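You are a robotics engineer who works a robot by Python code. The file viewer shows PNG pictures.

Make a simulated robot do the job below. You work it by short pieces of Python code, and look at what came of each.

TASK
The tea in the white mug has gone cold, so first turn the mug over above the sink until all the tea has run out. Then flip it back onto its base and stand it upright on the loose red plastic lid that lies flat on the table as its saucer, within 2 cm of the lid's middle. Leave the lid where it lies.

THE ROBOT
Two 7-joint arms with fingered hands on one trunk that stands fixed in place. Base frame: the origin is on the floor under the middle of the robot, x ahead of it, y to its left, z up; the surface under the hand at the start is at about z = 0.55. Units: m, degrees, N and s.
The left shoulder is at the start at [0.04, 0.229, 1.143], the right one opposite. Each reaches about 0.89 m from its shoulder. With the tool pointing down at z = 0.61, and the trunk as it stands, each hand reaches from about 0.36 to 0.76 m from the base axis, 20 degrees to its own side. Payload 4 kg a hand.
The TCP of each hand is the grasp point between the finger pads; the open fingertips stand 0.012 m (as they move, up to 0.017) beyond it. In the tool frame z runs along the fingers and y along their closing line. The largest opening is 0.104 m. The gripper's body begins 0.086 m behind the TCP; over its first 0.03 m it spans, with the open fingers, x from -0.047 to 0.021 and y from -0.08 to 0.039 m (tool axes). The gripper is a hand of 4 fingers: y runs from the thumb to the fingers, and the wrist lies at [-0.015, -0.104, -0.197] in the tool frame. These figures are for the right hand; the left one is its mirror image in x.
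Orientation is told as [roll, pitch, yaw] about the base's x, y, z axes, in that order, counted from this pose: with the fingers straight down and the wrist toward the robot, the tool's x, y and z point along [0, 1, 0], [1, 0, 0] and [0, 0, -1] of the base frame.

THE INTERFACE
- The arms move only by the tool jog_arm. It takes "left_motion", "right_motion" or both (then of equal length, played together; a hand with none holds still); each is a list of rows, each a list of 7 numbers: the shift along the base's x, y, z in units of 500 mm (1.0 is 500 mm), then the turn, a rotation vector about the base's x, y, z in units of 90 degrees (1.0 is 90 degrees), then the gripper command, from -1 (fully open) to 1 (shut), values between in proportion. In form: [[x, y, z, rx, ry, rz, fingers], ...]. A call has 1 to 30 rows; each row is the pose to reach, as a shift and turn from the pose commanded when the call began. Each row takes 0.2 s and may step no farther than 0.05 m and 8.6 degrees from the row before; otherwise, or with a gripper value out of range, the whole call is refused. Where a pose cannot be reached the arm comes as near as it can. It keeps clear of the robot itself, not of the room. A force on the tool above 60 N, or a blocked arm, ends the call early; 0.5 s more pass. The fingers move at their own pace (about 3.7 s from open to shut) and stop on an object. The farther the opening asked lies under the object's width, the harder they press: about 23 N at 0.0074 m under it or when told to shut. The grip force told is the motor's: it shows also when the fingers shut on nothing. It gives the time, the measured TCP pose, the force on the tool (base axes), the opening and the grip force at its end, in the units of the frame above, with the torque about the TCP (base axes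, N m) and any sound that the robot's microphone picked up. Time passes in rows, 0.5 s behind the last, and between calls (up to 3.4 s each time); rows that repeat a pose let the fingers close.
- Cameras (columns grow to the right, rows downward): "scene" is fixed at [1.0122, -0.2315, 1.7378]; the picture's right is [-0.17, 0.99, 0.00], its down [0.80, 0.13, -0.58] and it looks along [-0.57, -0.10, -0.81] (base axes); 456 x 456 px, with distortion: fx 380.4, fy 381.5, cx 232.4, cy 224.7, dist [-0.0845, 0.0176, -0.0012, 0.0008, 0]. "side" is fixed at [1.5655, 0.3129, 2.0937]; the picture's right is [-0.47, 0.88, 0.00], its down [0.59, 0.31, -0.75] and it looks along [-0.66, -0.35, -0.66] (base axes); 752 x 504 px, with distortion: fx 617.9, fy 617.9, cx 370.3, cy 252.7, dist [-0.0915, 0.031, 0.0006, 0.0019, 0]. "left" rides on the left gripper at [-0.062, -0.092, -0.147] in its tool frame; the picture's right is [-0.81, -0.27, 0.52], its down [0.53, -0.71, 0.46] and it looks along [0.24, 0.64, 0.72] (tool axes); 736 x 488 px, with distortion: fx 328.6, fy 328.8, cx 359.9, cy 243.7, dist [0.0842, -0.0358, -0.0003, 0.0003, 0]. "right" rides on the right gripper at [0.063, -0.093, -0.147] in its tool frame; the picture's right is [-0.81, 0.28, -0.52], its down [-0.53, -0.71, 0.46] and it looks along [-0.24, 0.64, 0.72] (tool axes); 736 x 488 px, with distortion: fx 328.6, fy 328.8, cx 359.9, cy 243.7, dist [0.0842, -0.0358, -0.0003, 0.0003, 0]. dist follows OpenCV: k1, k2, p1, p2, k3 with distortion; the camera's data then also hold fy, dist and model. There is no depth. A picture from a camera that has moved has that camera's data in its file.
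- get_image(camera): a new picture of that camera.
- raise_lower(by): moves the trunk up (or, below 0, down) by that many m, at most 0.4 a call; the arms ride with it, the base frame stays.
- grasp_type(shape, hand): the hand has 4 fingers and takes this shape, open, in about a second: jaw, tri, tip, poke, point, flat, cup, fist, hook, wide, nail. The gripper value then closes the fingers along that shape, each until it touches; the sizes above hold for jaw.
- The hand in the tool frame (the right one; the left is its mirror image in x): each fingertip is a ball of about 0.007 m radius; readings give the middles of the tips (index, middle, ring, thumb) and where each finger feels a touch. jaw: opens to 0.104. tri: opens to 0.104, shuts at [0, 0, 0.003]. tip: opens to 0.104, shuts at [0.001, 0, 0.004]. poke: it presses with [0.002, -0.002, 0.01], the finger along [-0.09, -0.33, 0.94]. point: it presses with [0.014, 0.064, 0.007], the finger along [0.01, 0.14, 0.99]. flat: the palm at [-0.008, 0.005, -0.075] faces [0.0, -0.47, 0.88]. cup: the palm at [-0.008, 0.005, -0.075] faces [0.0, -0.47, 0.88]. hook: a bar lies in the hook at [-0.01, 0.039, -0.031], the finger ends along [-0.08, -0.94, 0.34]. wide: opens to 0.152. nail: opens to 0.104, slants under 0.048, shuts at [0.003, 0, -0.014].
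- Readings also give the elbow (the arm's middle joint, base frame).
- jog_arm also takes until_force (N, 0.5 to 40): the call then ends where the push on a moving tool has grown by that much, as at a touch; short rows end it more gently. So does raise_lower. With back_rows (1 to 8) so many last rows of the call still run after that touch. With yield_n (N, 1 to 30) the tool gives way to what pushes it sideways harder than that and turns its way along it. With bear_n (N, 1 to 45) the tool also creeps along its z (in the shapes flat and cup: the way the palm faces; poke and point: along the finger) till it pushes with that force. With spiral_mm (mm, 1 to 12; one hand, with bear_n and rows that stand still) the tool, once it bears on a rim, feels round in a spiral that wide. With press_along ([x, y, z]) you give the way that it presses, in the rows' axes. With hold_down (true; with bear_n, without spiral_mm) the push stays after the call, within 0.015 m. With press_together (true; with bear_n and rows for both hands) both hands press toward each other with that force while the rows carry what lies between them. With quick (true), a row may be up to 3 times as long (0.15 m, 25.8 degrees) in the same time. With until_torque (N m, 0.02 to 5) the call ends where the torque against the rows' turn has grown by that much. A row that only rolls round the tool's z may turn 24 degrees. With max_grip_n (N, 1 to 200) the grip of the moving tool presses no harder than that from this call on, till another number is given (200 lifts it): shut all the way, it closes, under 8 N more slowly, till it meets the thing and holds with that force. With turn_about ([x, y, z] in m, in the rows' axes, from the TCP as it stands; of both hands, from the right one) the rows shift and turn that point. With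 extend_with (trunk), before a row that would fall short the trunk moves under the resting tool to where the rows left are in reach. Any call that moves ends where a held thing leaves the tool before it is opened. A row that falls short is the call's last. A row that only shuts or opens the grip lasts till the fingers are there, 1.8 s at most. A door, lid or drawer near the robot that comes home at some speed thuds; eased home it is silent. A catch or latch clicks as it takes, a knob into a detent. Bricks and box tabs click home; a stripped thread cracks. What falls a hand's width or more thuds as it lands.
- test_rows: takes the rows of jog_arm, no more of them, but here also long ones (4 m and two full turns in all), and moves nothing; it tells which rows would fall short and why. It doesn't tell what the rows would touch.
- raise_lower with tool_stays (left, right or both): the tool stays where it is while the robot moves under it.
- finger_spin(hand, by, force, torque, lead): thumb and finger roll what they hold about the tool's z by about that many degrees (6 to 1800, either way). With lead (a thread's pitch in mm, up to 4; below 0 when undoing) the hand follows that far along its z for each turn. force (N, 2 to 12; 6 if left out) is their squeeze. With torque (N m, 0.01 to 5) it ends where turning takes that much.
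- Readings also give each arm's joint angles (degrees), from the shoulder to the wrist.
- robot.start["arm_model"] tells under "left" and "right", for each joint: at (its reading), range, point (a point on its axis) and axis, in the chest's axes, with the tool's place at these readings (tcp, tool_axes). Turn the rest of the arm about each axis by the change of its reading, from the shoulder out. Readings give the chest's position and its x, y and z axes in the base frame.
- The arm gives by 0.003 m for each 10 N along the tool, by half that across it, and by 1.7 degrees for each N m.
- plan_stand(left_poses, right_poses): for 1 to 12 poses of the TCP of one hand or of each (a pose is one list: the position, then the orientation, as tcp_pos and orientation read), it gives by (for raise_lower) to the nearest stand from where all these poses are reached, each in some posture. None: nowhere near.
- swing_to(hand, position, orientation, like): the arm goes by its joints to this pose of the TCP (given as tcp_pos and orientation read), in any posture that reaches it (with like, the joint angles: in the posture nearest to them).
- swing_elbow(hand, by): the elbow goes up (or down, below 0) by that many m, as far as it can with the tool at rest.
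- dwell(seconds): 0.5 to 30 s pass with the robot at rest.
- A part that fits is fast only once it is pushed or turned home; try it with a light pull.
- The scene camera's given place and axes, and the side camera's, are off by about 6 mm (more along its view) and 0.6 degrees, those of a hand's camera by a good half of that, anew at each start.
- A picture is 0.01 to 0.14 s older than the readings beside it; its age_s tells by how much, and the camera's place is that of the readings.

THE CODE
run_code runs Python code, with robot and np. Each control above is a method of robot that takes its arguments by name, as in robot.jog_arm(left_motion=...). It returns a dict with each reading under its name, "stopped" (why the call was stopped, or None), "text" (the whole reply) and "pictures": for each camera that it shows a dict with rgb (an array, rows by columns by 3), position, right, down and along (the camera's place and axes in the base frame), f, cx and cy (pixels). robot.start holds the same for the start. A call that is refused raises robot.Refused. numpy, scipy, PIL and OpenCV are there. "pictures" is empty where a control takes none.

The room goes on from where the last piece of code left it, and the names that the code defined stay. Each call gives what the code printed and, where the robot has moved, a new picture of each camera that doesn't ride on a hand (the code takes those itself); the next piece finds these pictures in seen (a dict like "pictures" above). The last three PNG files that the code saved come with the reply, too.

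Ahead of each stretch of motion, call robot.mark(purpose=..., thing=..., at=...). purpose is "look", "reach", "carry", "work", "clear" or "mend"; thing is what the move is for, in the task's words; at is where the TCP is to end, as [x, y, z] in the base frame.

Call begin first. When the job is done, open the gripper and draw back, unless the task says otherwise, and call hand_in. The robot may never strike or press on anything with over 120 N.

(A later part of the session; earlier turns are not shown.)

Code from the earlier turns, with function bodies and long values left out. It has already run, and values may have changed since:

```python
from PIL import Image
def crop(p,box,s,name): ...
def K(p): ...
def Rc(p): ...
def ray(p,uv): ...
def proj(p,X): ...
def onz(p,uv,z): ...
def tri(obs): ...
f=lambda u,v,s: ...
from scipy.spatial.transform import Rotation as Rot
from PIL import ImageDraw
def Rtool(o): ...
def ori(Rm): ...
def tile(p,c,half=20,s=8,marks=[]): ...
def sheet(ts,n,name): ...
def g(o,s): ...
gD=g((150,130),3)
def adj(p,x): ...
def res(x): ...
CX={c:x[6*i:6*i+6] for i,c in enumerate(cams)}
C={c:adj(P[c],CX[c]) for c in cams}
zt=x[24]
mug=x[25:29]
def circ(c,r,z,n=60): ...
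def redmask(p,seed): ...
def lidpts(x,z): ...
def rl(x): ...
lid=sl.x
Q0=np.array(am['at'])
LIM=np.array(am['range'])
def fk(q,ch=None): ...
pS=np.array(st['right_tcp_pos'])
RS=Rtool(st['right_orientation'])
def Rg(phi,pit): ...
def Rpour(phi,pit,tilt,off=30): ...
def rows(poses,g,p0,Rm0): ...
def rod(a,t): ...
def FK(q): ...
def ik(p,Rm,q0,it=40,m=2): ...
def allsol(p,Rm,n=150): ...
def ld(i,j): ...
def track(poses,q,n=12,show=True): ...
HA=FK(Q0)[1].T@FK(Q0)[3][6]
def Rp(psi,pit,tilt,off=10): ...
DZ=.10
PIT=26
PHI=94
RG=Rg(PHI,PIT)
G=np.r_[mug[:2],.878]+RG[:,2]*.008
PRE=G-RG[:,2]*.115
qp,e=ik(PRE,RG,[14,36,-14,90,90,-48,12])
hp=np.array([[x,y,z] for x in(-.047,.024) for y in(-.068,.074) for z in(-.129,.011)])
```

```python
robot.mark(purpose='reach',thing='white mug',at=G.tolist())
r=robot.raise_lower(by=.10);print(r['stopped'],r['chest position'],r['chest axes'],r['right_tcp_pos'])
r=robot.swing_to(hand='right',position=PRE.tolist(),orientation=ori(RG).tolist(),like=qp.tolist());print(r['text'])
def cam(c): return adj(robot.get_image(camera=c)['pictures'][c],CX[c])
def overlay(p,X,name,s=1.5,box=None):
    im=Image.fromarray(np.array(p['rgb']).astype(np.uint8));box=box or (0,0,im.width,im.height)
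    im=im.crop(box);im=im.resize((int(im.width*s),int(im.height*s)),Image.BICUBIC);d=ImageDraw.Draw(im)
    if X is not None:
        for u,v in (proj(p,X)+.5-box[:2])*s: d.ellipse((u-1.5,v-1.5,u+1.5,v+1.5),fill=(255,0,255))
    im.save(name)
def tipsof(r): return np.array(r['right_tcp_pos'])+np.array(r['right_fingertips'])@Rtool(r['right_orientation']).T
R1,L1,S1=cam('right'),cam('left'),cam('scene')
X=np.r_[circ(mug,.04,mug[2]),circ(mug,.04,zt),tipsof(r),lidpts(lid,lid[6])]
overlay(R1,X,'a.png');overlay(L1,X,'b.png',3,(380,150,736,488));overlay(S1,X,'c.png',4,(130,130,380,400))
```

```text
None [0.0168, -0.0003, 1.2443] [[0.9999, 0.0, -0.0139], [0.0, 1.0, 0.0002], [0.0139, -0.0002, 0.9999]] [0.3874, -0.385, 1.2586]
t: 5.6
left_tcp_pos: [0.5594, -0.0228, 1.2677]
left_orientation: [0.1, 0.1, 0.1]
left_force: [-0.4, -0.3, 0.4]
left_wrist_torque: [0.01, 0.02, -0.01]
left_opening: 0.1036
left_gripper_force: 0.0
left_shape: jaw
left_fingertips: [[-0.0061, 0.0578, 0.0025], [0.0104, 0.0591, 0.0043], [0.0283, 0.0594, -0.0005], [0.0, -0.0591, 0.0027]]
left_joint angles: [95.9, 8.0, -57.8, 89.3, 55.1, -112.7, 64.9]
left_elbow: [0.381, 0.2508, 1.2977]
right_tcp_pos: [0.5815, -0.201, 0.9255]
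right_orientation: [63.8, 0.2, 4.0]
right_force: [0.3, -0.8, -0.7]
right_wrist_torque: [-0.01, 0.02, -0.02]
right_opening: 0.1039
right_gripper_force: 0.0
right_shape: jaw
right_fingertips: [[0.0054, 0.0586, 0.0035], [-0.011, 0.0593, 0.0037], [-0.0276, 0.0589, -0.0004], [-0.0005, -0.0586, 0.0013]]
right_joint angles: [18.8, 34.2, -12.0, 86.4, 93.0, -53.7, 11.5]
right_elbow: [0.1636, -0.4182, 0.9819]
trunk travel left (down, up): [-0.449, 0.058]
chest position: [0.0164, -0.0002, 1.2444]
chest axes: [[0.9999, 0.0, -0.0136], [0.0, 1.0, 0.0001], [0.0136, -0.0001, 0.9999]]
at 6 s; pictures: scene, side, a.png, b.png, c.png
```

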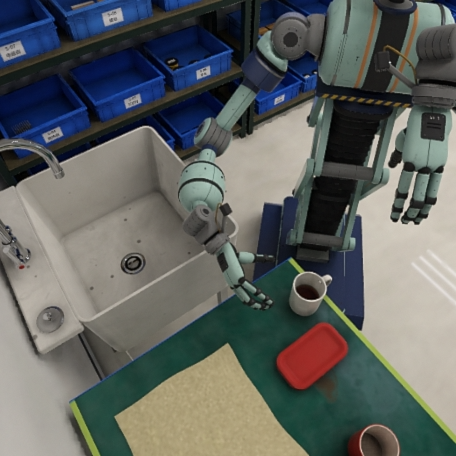

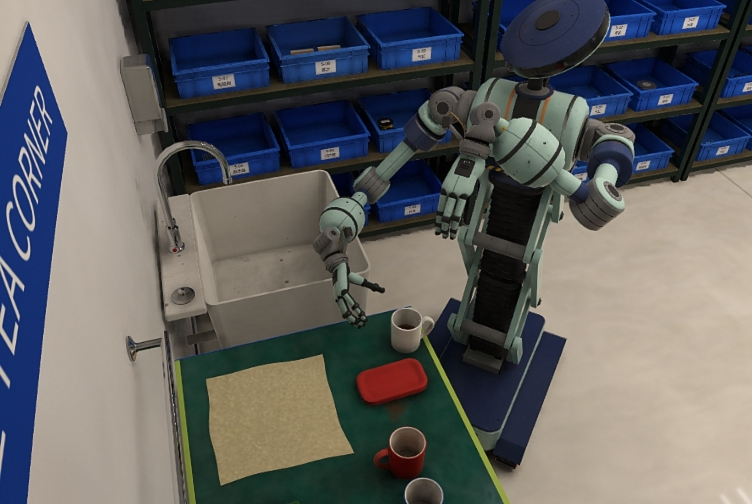

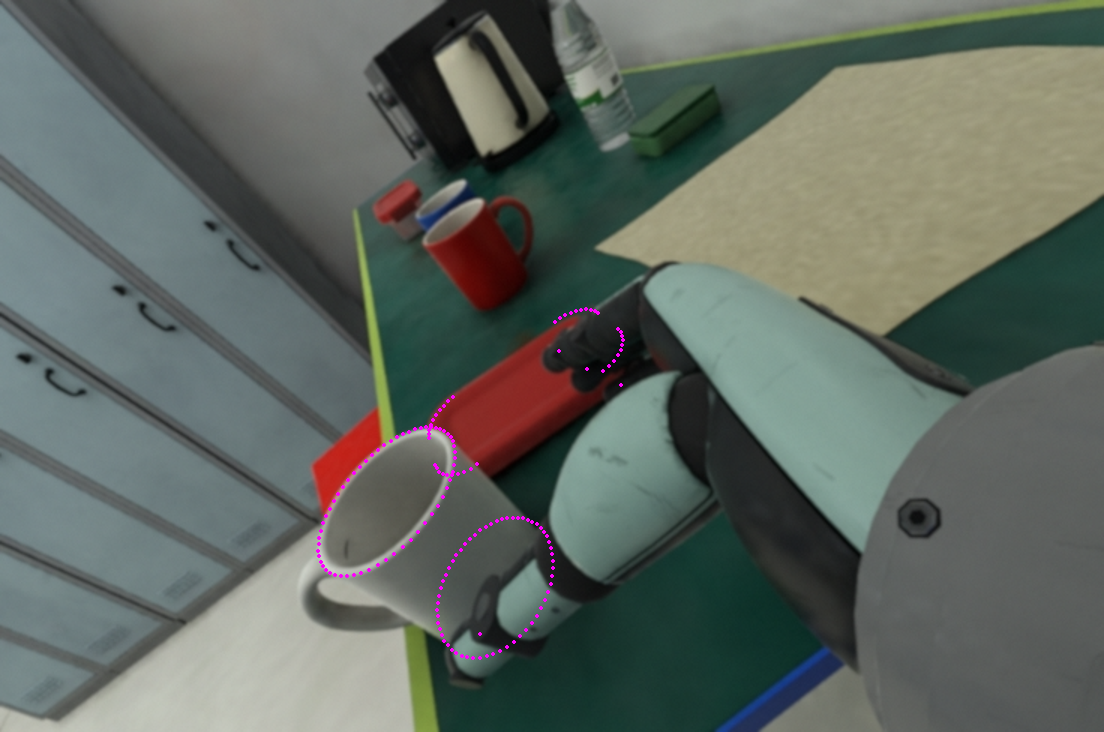

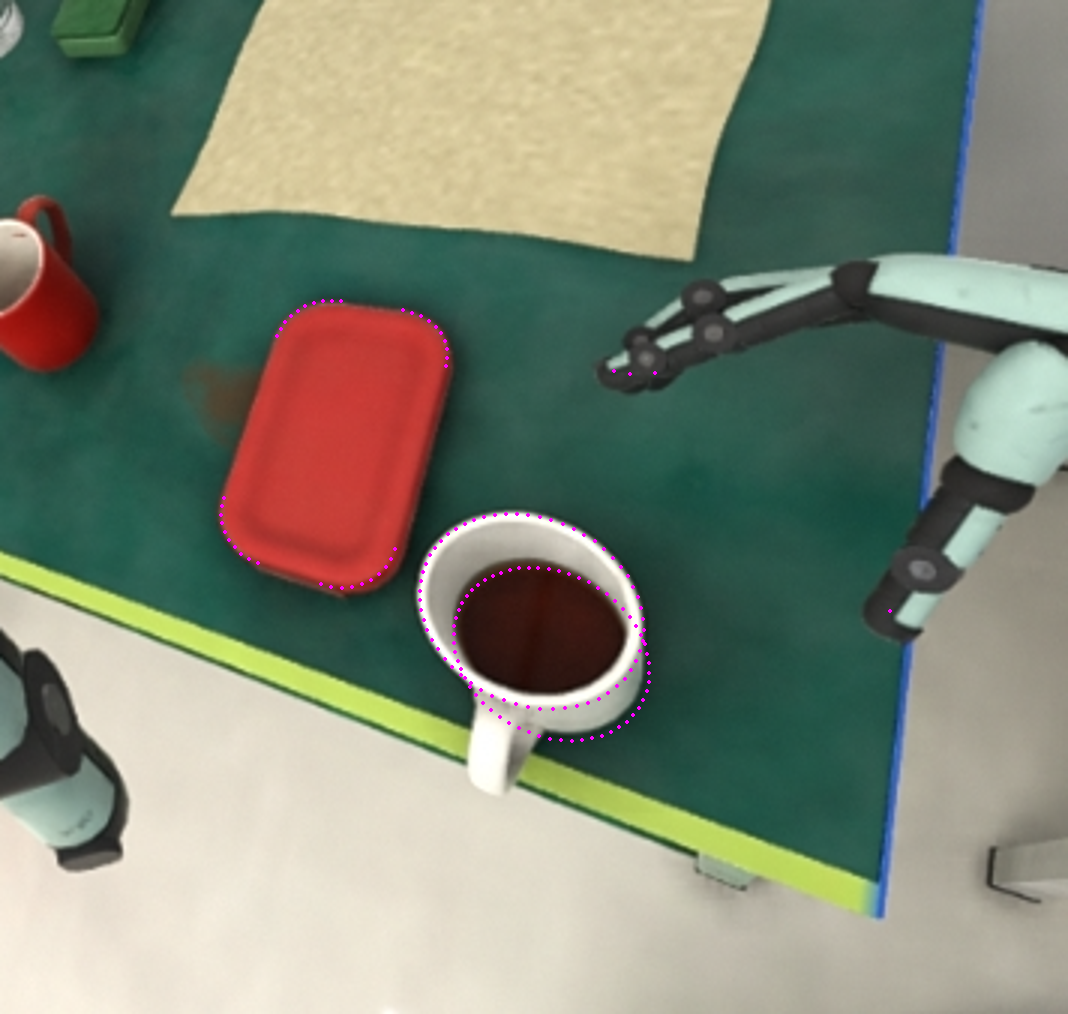

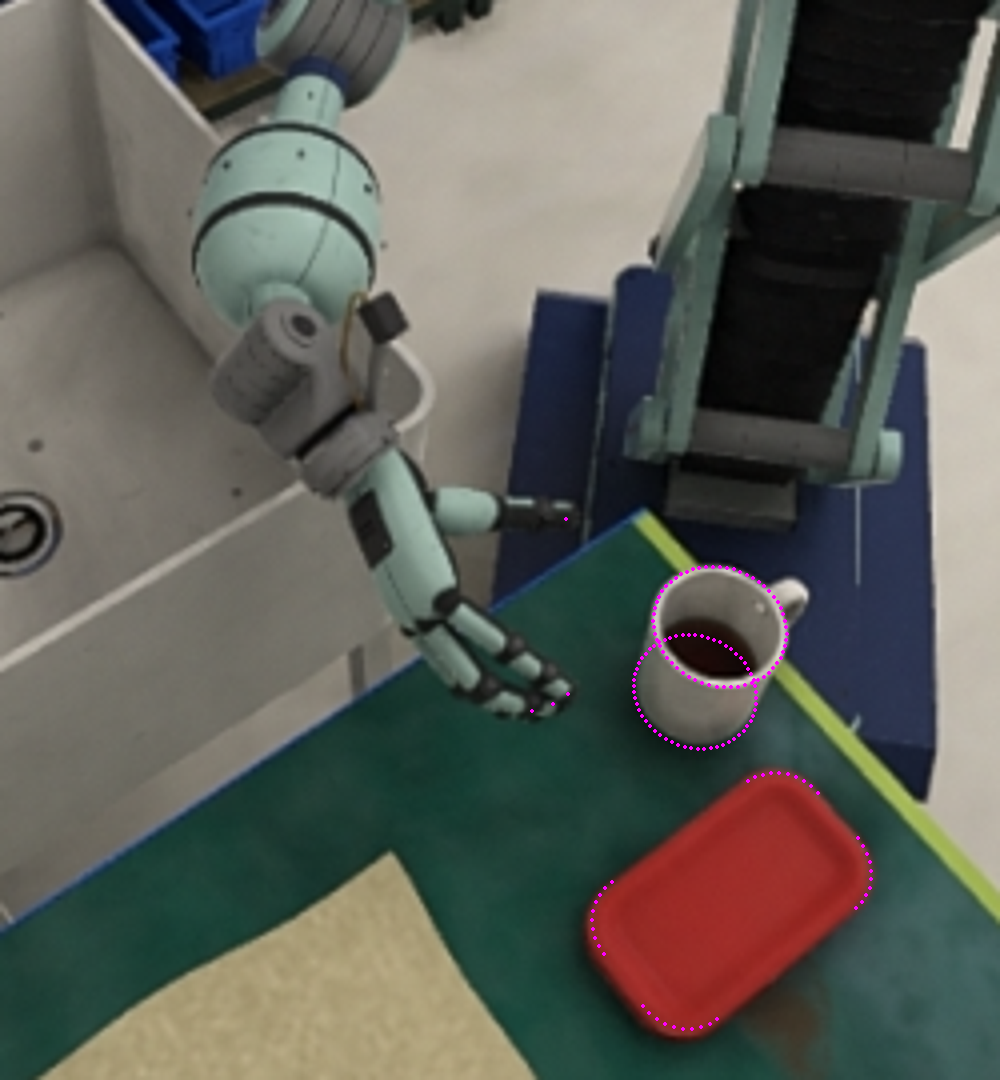

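```python
gL1=g((380,150),3)
pc=np.array(r['right_tcp_pos']);Rn=Rtool(r['right_orientation'])
def ontool(p,uv,xx=0):
    o,d=ray(p,uv);o=Rn.T@(o-pc);d=Rn.T@d;return o+d*(xx-o[0])/d[0]
for nm,q in dict(thend=(890,638),thpad=(864,610),thj=(890,556),thjc=(922,569),thmcp=(945,462),thenar=(956,425),thenar2=(985,370),web=(1005,350),palm=(930,340),knuck=(855,312),pip=(725,352),dip=(660,380),tip=(612,388)).items(): print(nm,ontool(L1,gL1(*q),.003))
def test(path,gv=-1):
    return robot.test_rows(right_motion=rows(path,gv,cur[0],cur[1]))['text'].split('\n')[0]
cur=(PRE,RG)
for xy in ([.40,-.57],[.36,-.61]):
  for psi in (-30,-15,0,15):
    seq=[(45,1.0),(90,1.01),(135,1.05),(155,1.07),(172,1.08)]
    path=[(G,RG),([.56,-.13,.98],RG),(xy+[1.0],Rp(psi,PIT,0))]+[(xy+[z],Rp(psi,PIT,-t)) for t,z in seq+seq[-2::-1]+[(0,1.0)]]+[([.71,-.075,.96],Rg(80,PIT)),([.712,-.072,.895],Rg(80,PIT))]
    print(xy,psi,test(path))
```

```text
thend [ 0.003  -0.0658  0.0072]
thpad [ 0.003  -0.0553  0.0063]
thj [ 0.003  -0.0459 -0.013 ]
thjc [ 0.003  -0.0537 -0.0167]
thmcp [ 0.003  -0.0314 -0.0476]
thenar [ 0.003  -0.0242 -0.0588]
thenar2 [ 0.003  -0.0155 -0.0777]
web [ 0.003 -0.014 -0.086]
palm [ 0.003   0.0012 -0.0753]
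knuck [ 0.003   0.0225 -0.0685]
pip [ 0.003   0.0386 -0.0299]
dip [ 0.003   0.0451 -0.0057]
tip [0.003  0.0543 0.0097]
[0.4, -0.57] -30 every row is in reach
[0.4, -0.57] -15 every row is in reach
[0.4, -0.57] 0 every row is in reach
[0.4, -0.57] 15 every row is in reach
[0.36, -0.61] -30 every row is in reach
[0.36, -0.61] -15 every row is in reach
[0.36, -0.61] 0 every row is in reach
[0.36, -0.61] 15 every row is in reach
at 6 s; pictures: scene, side
```

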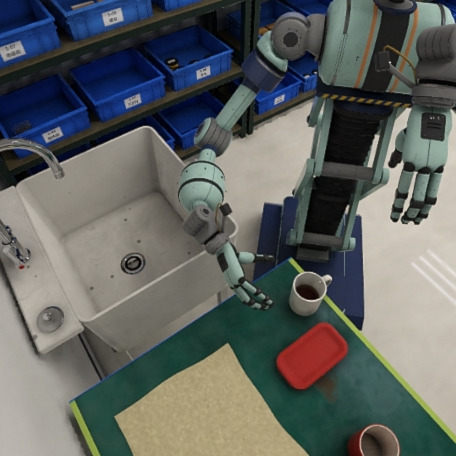

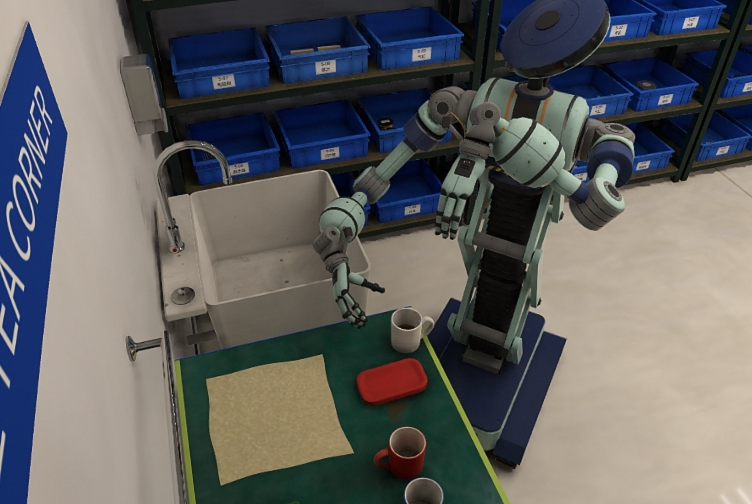

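```python
G=np.r_[mug[:2],.876]+RG[:,2]*.005
def ease(n): 
    t=np.linspace(0,1,n+1)[1:];return t*t*(3-2*t)
def jog(path,gv,**kw):
    global cur,r
    r=robot.jog_arm(right_motion=rows(path,gv,cur[0],cur[1]),**kw)
    cur=(np.array(path[-1][0],float),path[-1][1]) if r['stopped'] is None else (np.array(r['right_tcp_pos']),Rtool(r['right_orientation']))
    print('stopped',r['stopped']);print('\n'.join(l for l in r['text'].split('\n') if not l.startswith(('left_','chest axes','trunk'))))
    return r
robot.mark(purpose='reach',thing='white mug',at=G.tolist())
jog([(PRE+(G-PRE)*t,RG) for t in ease(9)],-1)
if r['stopped'] is None and np.linalg.norm(r['right_force'])<3:
    jog([(G,RG)]*2,1)
R1,L1,S1=cam('right'),cam('left'),cam('scene')
X=np.r_[circ(mug,.04,mug[2]),tipsof(r)]
overlay(R1,X,'a.png');overlay(L1,X,'b.png',4,(430,230,736,450))
```

```text
stopped None
t: 7.9
right_tcp_pos: [0.5758, -0.1011, 0.873]
right_orientation: [63.8, 0.2, 4.0]
right_force: [0.4, -0.8, 0.1]
right_wrist_torque: [0.01, 0.01, -0.01]
right_opening: 0.1039
right_gripper_force: 0.0
right_shape: jaw
right_fingertips: [[0.0054, 0.0586, 0.0035], [-0.011, 0.0593, 0.0037], [-0.0276, 0.0589, -0.0004], [-0.0005, -0.0586, 0.0013]]
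right_joint angles: [17.4, 24.9, -19.4, 86.5, 82.8, -45.1, 13.7]
right_elbow: [0.1597, -0.3646, 0.9515]
right joints allow a turn about the tool's z of: [140.0, -70.0]
chest position: [0.0164, -0.0002, 1.2444]
stopped None
t: 9.9
right_tcp_pos: [0.5754, -0.1011, 0.8728]
right_orientation: [63.8, 0.0, 4.0]
right_force: [-0.2, 1.1, -0.4]
right_mean force: [0.38, 0.54, 0.08]
right_wrist_torque: [0.01, -0.1, -0.01]
right_opening: 0.0678
right_gripper_force: 23.4
right_shape: jaw
right_fingertips: [[0.0064, 0.042, 0.0039], [-0.0113, 0.0431, 0.0038], [-0.0289, 0.0428, 0.0003], [0.0004, -0.0413, 0.003]]
right_touch: [[0.0065, 0.0382, 0.0017], [-0.0109, 0.0397, 0.0033], [-0.0266, 0.038, 0.0004], [-0.0008, -0.0384, -0.0027]]
right_joint angles: [17.2, 24.9, -19.4, 86.5, 82.9, -45.0, 13.4]
right_elbow: [0.1593, -0.363, 0.9505]
right joints allow a turn about the tool's z of: [140.0, -70.0]
chest position: [0.0165, -0.0, 1.2444]
at 10 s; pictures: scene, side, a.png, b.png
```

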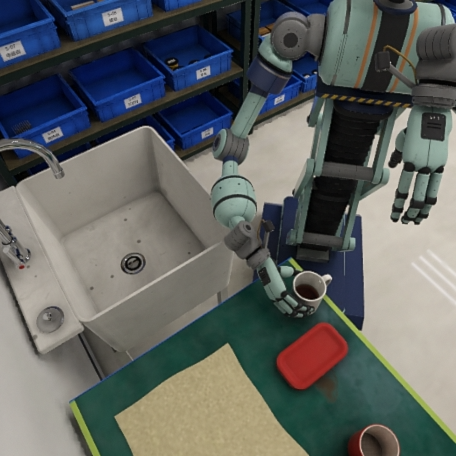

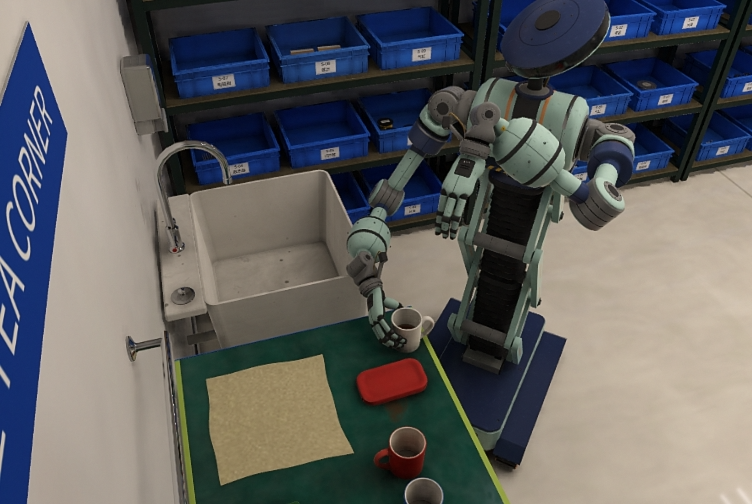

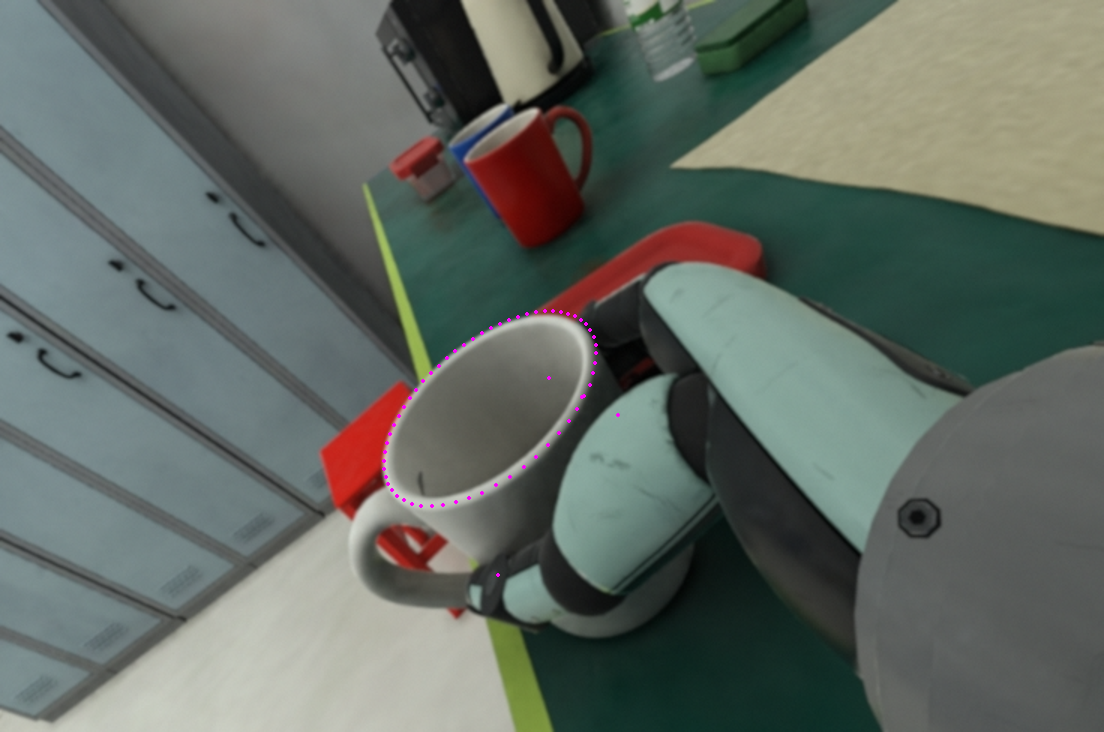

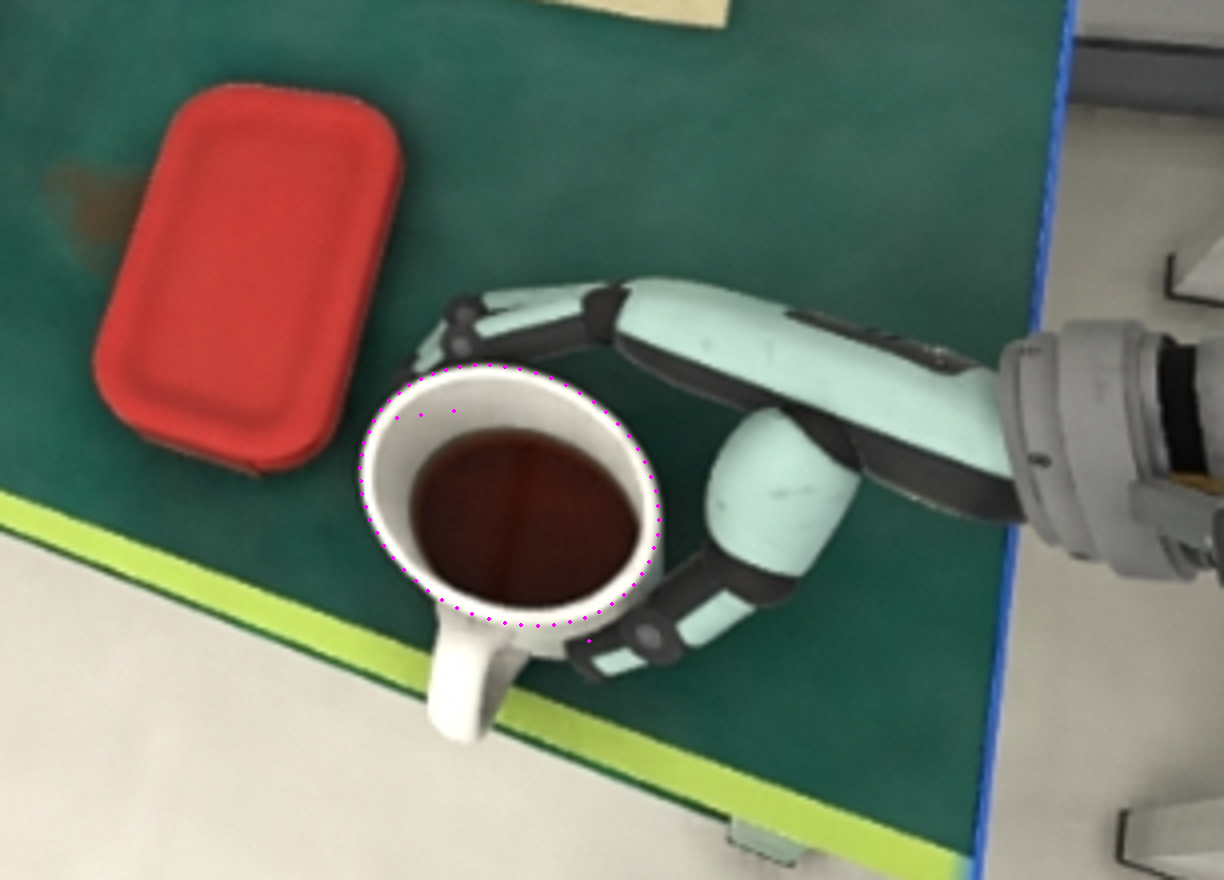

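```python
pG=np.array(r['right_tcp_pos']);RGm=Rtool(r['right_orientation'])
MT=(np.r_[circ(mug,.039,mug[2]),circ(mug,.037,zt)]-pG)@RGm
RIMC=(np.r_[mug[:3]]-pG)@RGm;BASEC=(np.r_[mug[:2],zt]-pG)@RGm
Rgrasp=R1
def mugpts(r): return np.array(r['right_tcp_pos'])+MT@Rtool(r['right_orientation']).T
POUR=np.array([.40,-.59,.99]);PSI=5
robot.mark(purpose='carry',thing='white mug',at=POUR.tolist())
UP=G+[-.005,-.02,.10]
jog([(G+(UP-G)*np.array([t*t,t*t,t]),RG) for t in ease(8)],1)
R1,L1=cam('right'),cam('left')
overlay(R1,mugpts(r),'a.png');overlay(L1,mugpts(r),'b.png',3,(400,200,736,488))
```

```text
stopped None
t: 12.0
right_tcp_pos: [0.5692, -0.1215, 0.9734]
right_orientation: [63.9, 0.2, 4.0]
right_force: [-1.6, 0.1, -3.6]
right_wrist_torque: [0.02, -0.01, 0.06]
right_opening: 0.0673
right_gripper_force: 22.8
right_shape: jaw
right_fingertips: [[0.0048, 0.0419, 0.0042], [-0.0113, 0.0431, 0.0038], [-0.0289, 0.0428, 0.0003], [-0.0001, -0.0415, 0.0027]]
right_touch: [[0.0051, 0.038, 0.002], [-0.0124, 0.0389, 0.0031], [-0.0275, 0.0382, 0.0005], [0.0005, -0.0387, -0.0033]]
right_joint angles: [20.6, 32.5, -17.8, 99.9, 79.2, -49.9, 31.4]
right_elbow: [0.169, -0.4078, 0.9775]
right joints allow a turn about the tool's z of: [160.0, -110.0]
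chest position: [0.0169, -0.0002, 1.2443]
at 12 s; pictures: scene, side, a.png, b.png
```

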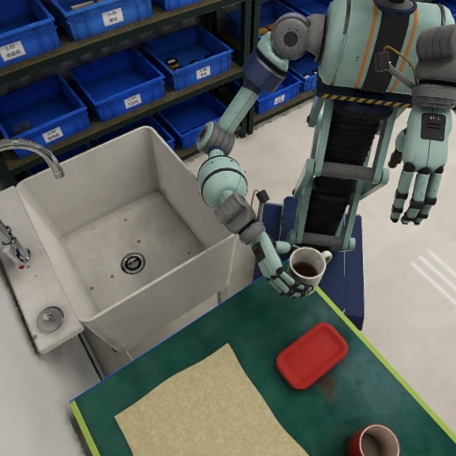

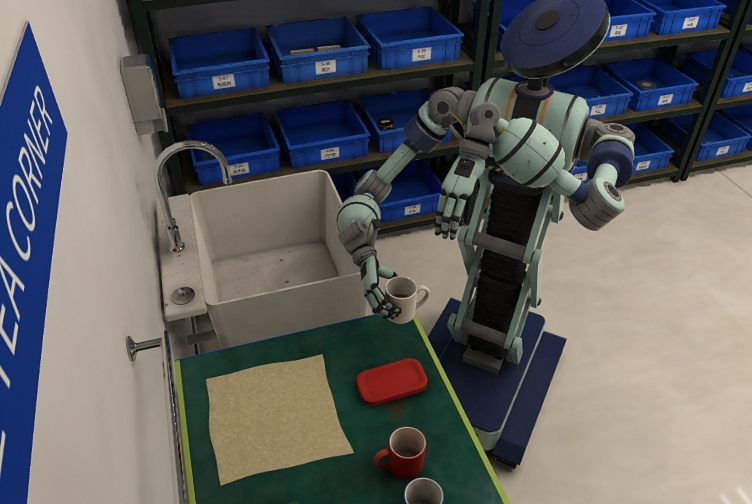

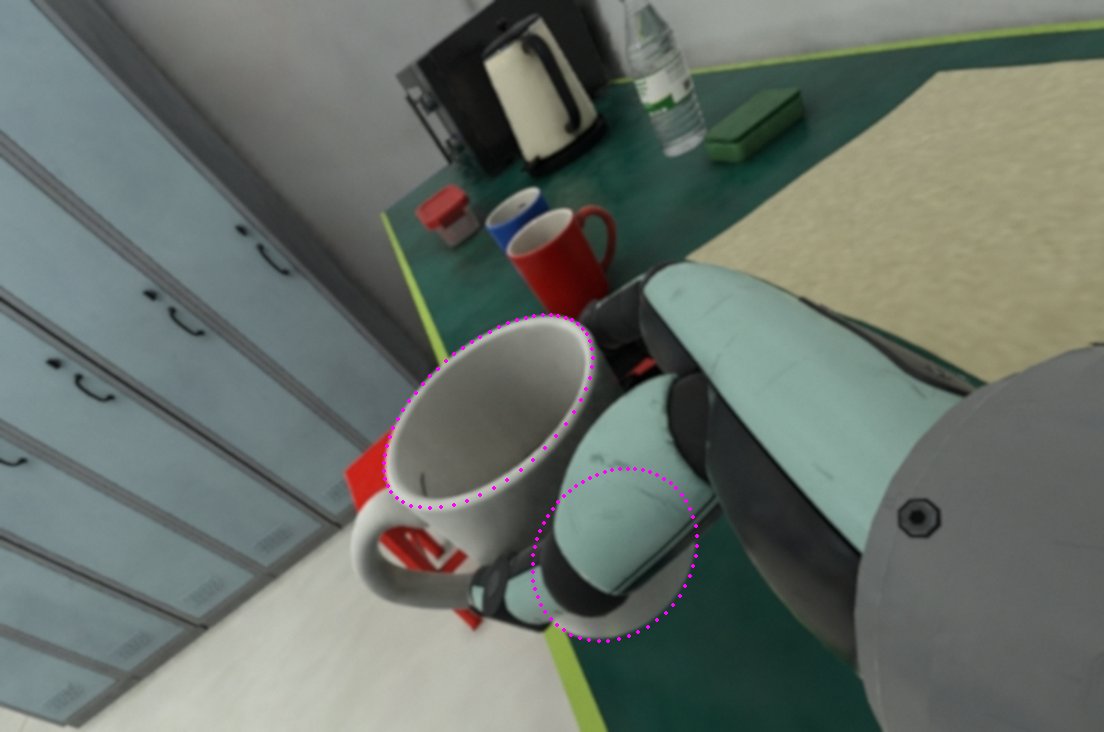

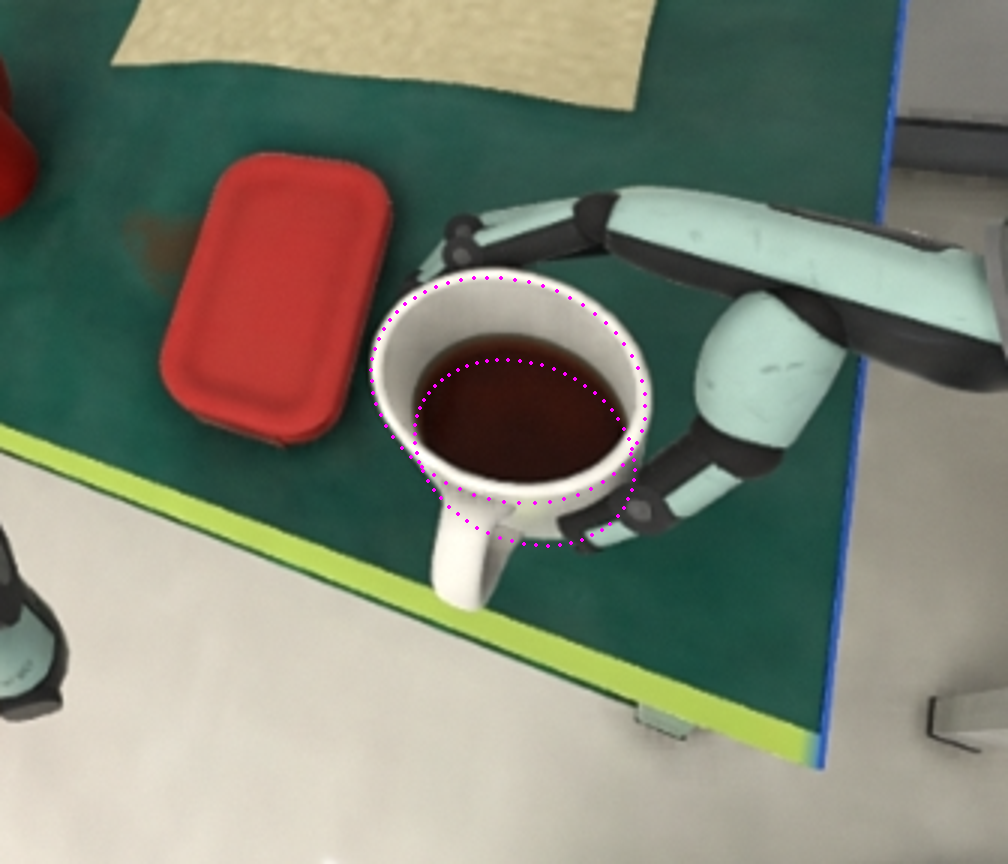

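```python
def slerp(A,B,t): return Rot.from_rotvec(Rot.from_matrix(B@A.T).as_rotvec()*t).as_matrix()@A
RP0=Rp(PSI,PIT,0)
def pourpose(t):
    s=np.clip((t-70)/(175-70),0,1);s=s*s*(3-2*s)
    return POUR+[0,0,.085*s],Rp(PSI,PIT,-t)
carry=[(UP+(POUR-UP)*t,slerp(RG,RP0,t)) for t in ease(20)]
print(test(carry[3::4]+[pourpose(t) for t in np.linspace(10,175,12)]+[pourpose(t) for t in np.linspace(160,0,8)],1))
for t in (0,55,75,90,110,130,150,175):
    p,Rm=pourpose(t);M=p+MT[:60]@Rm.T
    print(t,'lip',M[M[:,2].argmin()],'cam',p+Rm@[.063,-.093,-.147],'wr',p+Rm@[-.015,-.104,-.197],'thumb',p+Rm@[0,-.05,0])
jog(carry,1)
R1,S1,D1=cam('right'),cam('scene'),cam('side')
overlay(R1,mugpts(r),'a.png');overlay(D1,None,'b.png',3,(150,80,480,380))
```

```text
every row is in reach
0 lip [ 0.3693 -0.6199  1.0304] cam [ 0.2605 -0.5999  1.1111] wr [ 0.1973 -0.6489  1.0629] thumb [ 0.3642 -0.5551  0.99  ]
55 lip [ 0.3596 -0.5508  0.9807] cam [ 0.2181 -0.5574  0.9993] wr [ 0.183 -0.64   0.974] thumb [ 0.3753 -0.5738  0.9497]
75 lip [ 0.367  -0.5527  0.9627] cam [ 0.2248 -0.5458  0.951 ] wr [ 0.1859 -0.63    0.9413] thumb [ 0.3856 -0.5844  0.943 ]
90 lip [ 0.3755 -0.5571  0.9584] cam [ 0.2378 -0.5397  0.9246] wr [ 0.1903 -0.6199  0.9275] thumb [ 0.3924 -0.5941  0.9488]
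110 lip [ 0.3873 -0.5682  0.9664] cam [ 0.2608 -0.5384  0.9072] wr [ 0.1966 -0.6033  0.9264] thumb [ 0.3964 -0.6086  0.9713]
130 lip [ 0.3979 -0.5845  0.9851] cam [ 0.2795 -0.5485  0.9075] wr [ 0.2009 -0.5863  0.9407] thumb [ 0.3924 -0.6219  1.0038]
150 lip [ 0.3953 -0.6034  1.0079] cam [ 0.2828 -0.5688  0.9213] wr [ 0.2002 -0.5738  0.9645] thumb [ 0.3828 -0.63    1.0382]
175 lip [ 0.3836 -0.6221  1.0311] cam [ 0.2658 -0.5987  0.948 ] wr [ 0.1923 -0.5674  0.9963] thumb [ 0.3721 -0.6313  1.0707]
stopped None
t: 17.1
right_tcp_pos: [0.4003, -0.5894, 0.9902]
right_orientation: [63.9, 0.3, -44.1]
right_force: [0.6, -0.3, -4.4]
right_wrist_torque: [-0.02, -0.02, -0.01]
right_opening: 0.067
right_gripper_force: 22.9
right_shape: jaw
right_fingertips: [[0.0048, 0.0419, 0.0042], [-0.0113, 0.0431, 0.0038], [-0.0289, 0.0428, 0.0003], [-0.0001, -0.0415, 0.0027]]
right_touch: [[0.0047, 0.0383, 0.0022], [-0.0112, 0.0388, 0.0027], [-0.0272, 0.0379, 0.001], [0.0002, -0.038, -0.0028]]
right_joint angles: [-32.6, 40.6, 51.7, 98.5, 100.0, -47.0, 21.5]
right_elbow: [-0.0779, -0.4723, 1.0269]
right joints allow a turn about the tool's z of: [150.0, -110.0]
chest position: [0.0166, -0.0004, 1.2437]
at 17 s; pictures: scene, side, a.png, b.png
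```

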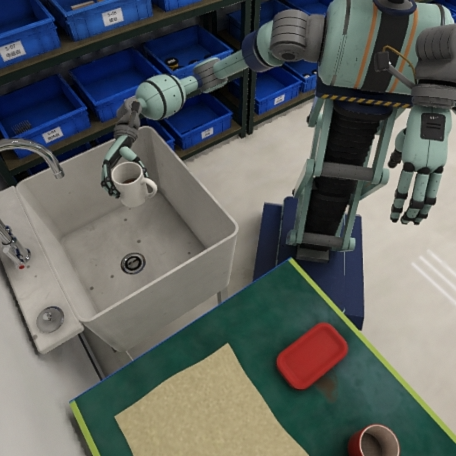

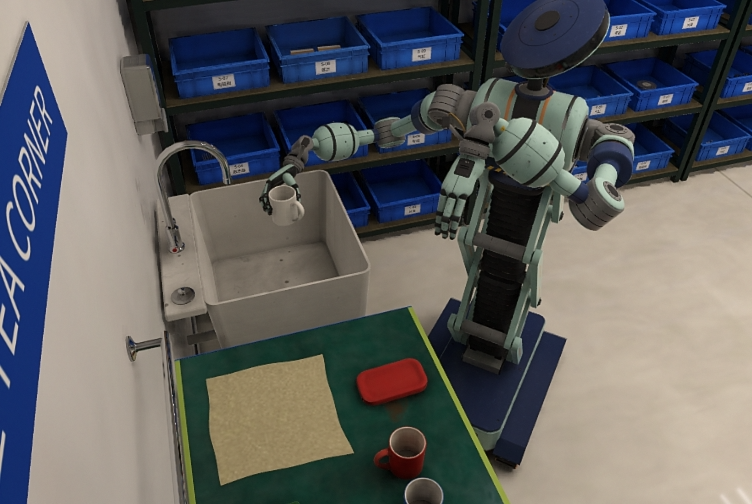

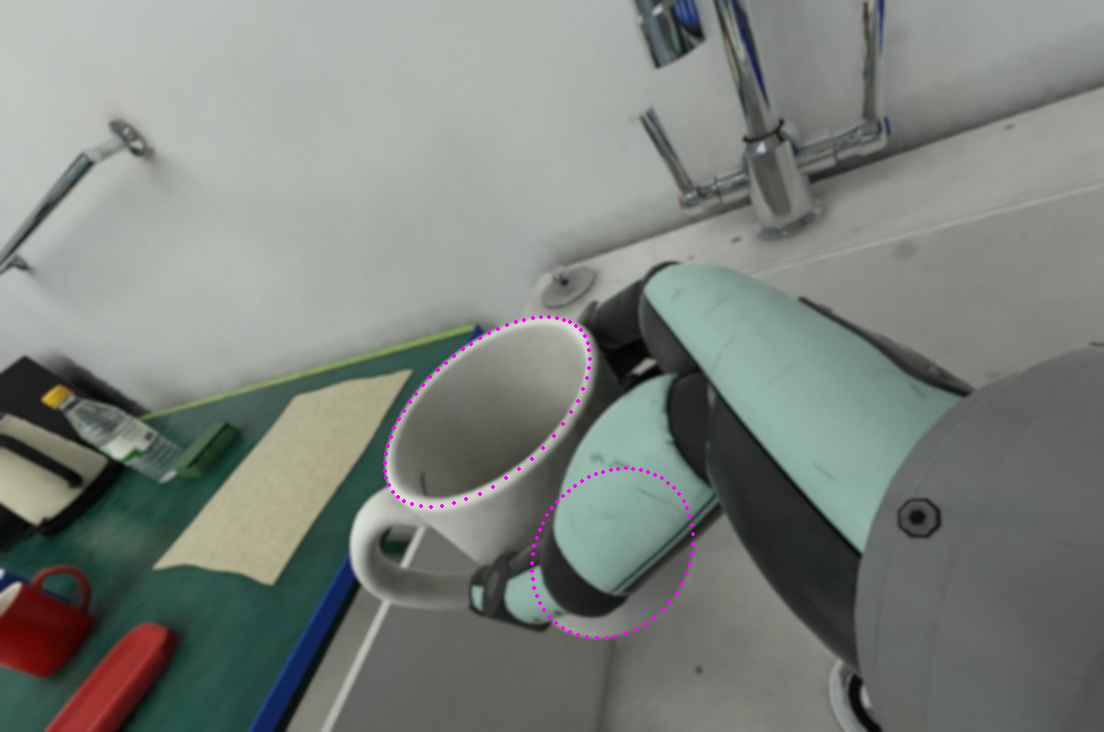

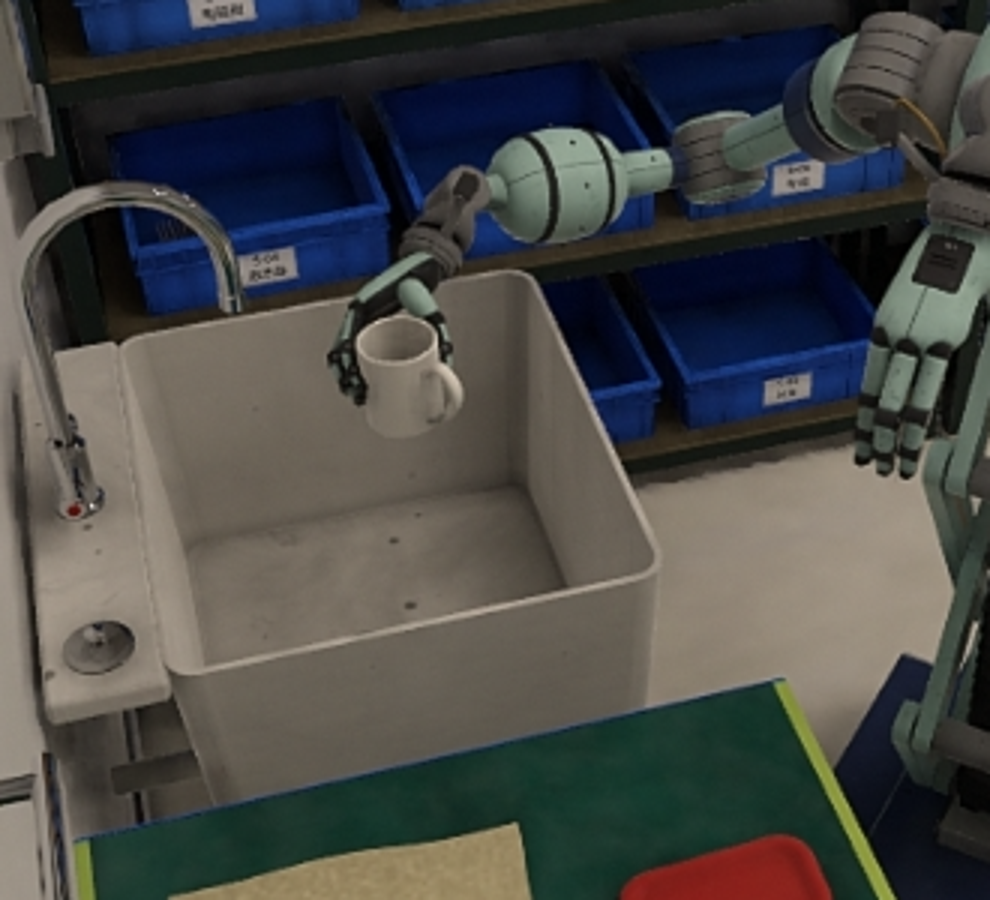

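```python
sp,e=tri([(C['scene'],f(149,440,2.5)),(C['side'],gD(233,158)),(R1,f(682,52,1.5))]);print(sp,e)
def sm(s): s=np.clip(s,0,1);return s*s*(3-2*s)
def pourpose(t): return POUR+[0,0,.09*sm((t-10)/135)],Rp(PSI,PIT,-t,22)
for t in (0,55,75,90,110,130,150,175):
    p,Rm=pourpose(t);M=p+MT@Rm.T
    hd=p+Rm@(RGm.T@(np.array([.522,-.047,.885])-pG))
    print(t,'lip',M[M[:60,2].argmin()],'cam',p+Rm@[.063,-.093,-.147],'wr',p+Rm@[-.015,-.104,-.197],'spout',round(np.linalg.norm(np.r_[M,[hd]]-sp,axis=1).min(),3))
print(test([pourpose(t) for t in np.linspace(10,175,15)]+[pourpose(t) for t in np.linspace(160,0,10)]+[([.71,-.075,.96],Rg(85,PIT)),([.712,-.072,.895],Rg(85,PIT))],1))
```

```text
[ 0.4589 -0.7397  1.0616] [[0.0, 0.3], [0.1, -0.2], [0.1, -0.0]]
0 lip [ 0.3693 -0.6199  1.0304] cam [ 0.2605 -0.5999  1.1111] wr [ 0.1973 -0.6489  1.0629] spout 0.126
55 lip [ 0.3654 -0.5462  1.0048] cam [ 0.2213 -0.5534  1.0442] wr [ 0.1827 -0.6375  1.0325] spout 0.107
75 lip [ 0.3703 -0.5503  1.0055] cam [ 0.2214 -0.5437  1.0184] wr [ 0.18   -0.627   1.0247] spout 0.099
90 lip [ 0.3767 -0.5563  1.0085] cam [ 0.2283 -0.5398  1.0003] wr [ 0.1801 -0.6173  1.0197] spout 0.108
110 lip [ 0.3863 -0.5685  1.0146] cam [ 0.2436 -0.5407  0.9793] wr [ 0.183  -0.6025  1.0141] spout 0.099
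130 lip [ 0.3931 -0.585   1.0211] cam [ 0.2597 -0.5504  0.963 ] wr [ 0.1874 -0.5874  1.0089] spout 0.1
150 lip [ 0.398  -0.6033  1.0254] cam [ 0.2685 -0.5688  0.9516] wr [ 0.1909 -0.5751  1.0031] spout 0.103
175 lip [ 0.391  -0.624   1.0362] cam [ 0.2636 -0.5984  0.9553] wr [ 0.1909 -0.5676  1.005 ] spout 0.087
every row is in reach
at 17 s; pictures: scene, side
```

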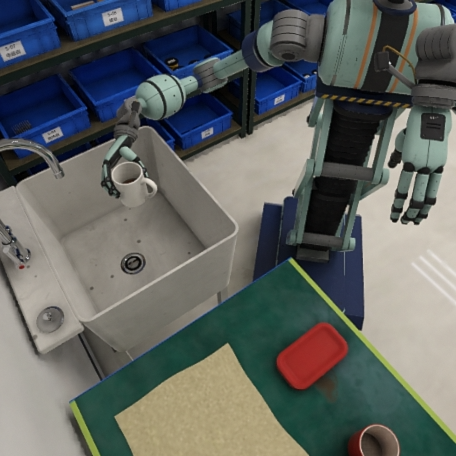

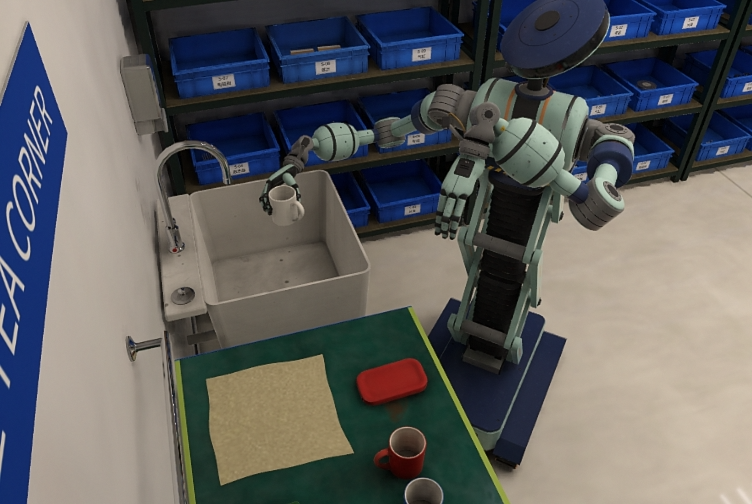

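```python
robot.mark(purpose='work',thing='white mug, turned over above the sink',at=pourpose(175)[0].tolist())
ang=[3,9,16,23,30,37,43,48,52]+list(np.linspace(55.5,102,17))
jog([pourpose(t) for t in ang],1)
R1,S1,D1=cam('right'),cam('scene'),cam('side')
overlay(R1,mugpts(r),'a.png');overlay(D1,None,'b.png',3,(150,80,480,380));overlay(S1,None,'c.png',3.5,(0,60,280,360))
```

```text
stopped None
t: 22.7
right_tcp_pos: [0.4001, -0.5904, 1.0595]
right_orientation: [-55.5, -65.1, 49.2]
right_force: [-0.1, 1.0, -4.0]
right_wrist_torque: [0.0, 0.02, -0.04]
right_opening: 0.067
right_gripper_force: 22.7
right_shape: jaw
right_fingertips: [[0.0056, 0.0415, 0.0041], [-0.0113, 0.0431, 0.0038], [-0.0283, 0.0424, -0.0002], [-0.0003, -0.0419, 0.003]]
right_touch: [[0.0063, 0.037, 0.002], [-0.0123, 0.0383, 0.0026], [-0.0266, 0.0378, 0.0007], [-0.0005, -0.0383, -0.003]]
right_joint angles: [-4.8, 14.7, 65.0, 103.1, 113.4, -59.6, -95.8]
right_elbow: [0.0241, -0.3427, 0.9217]
right joints allow a turn about the tool's z of: [50.0, -220.0]
chest position: [0.0166, -0.0002, 1.2442]
at 23 s; pictures: scene, side, a.png, b.png, c.png
```

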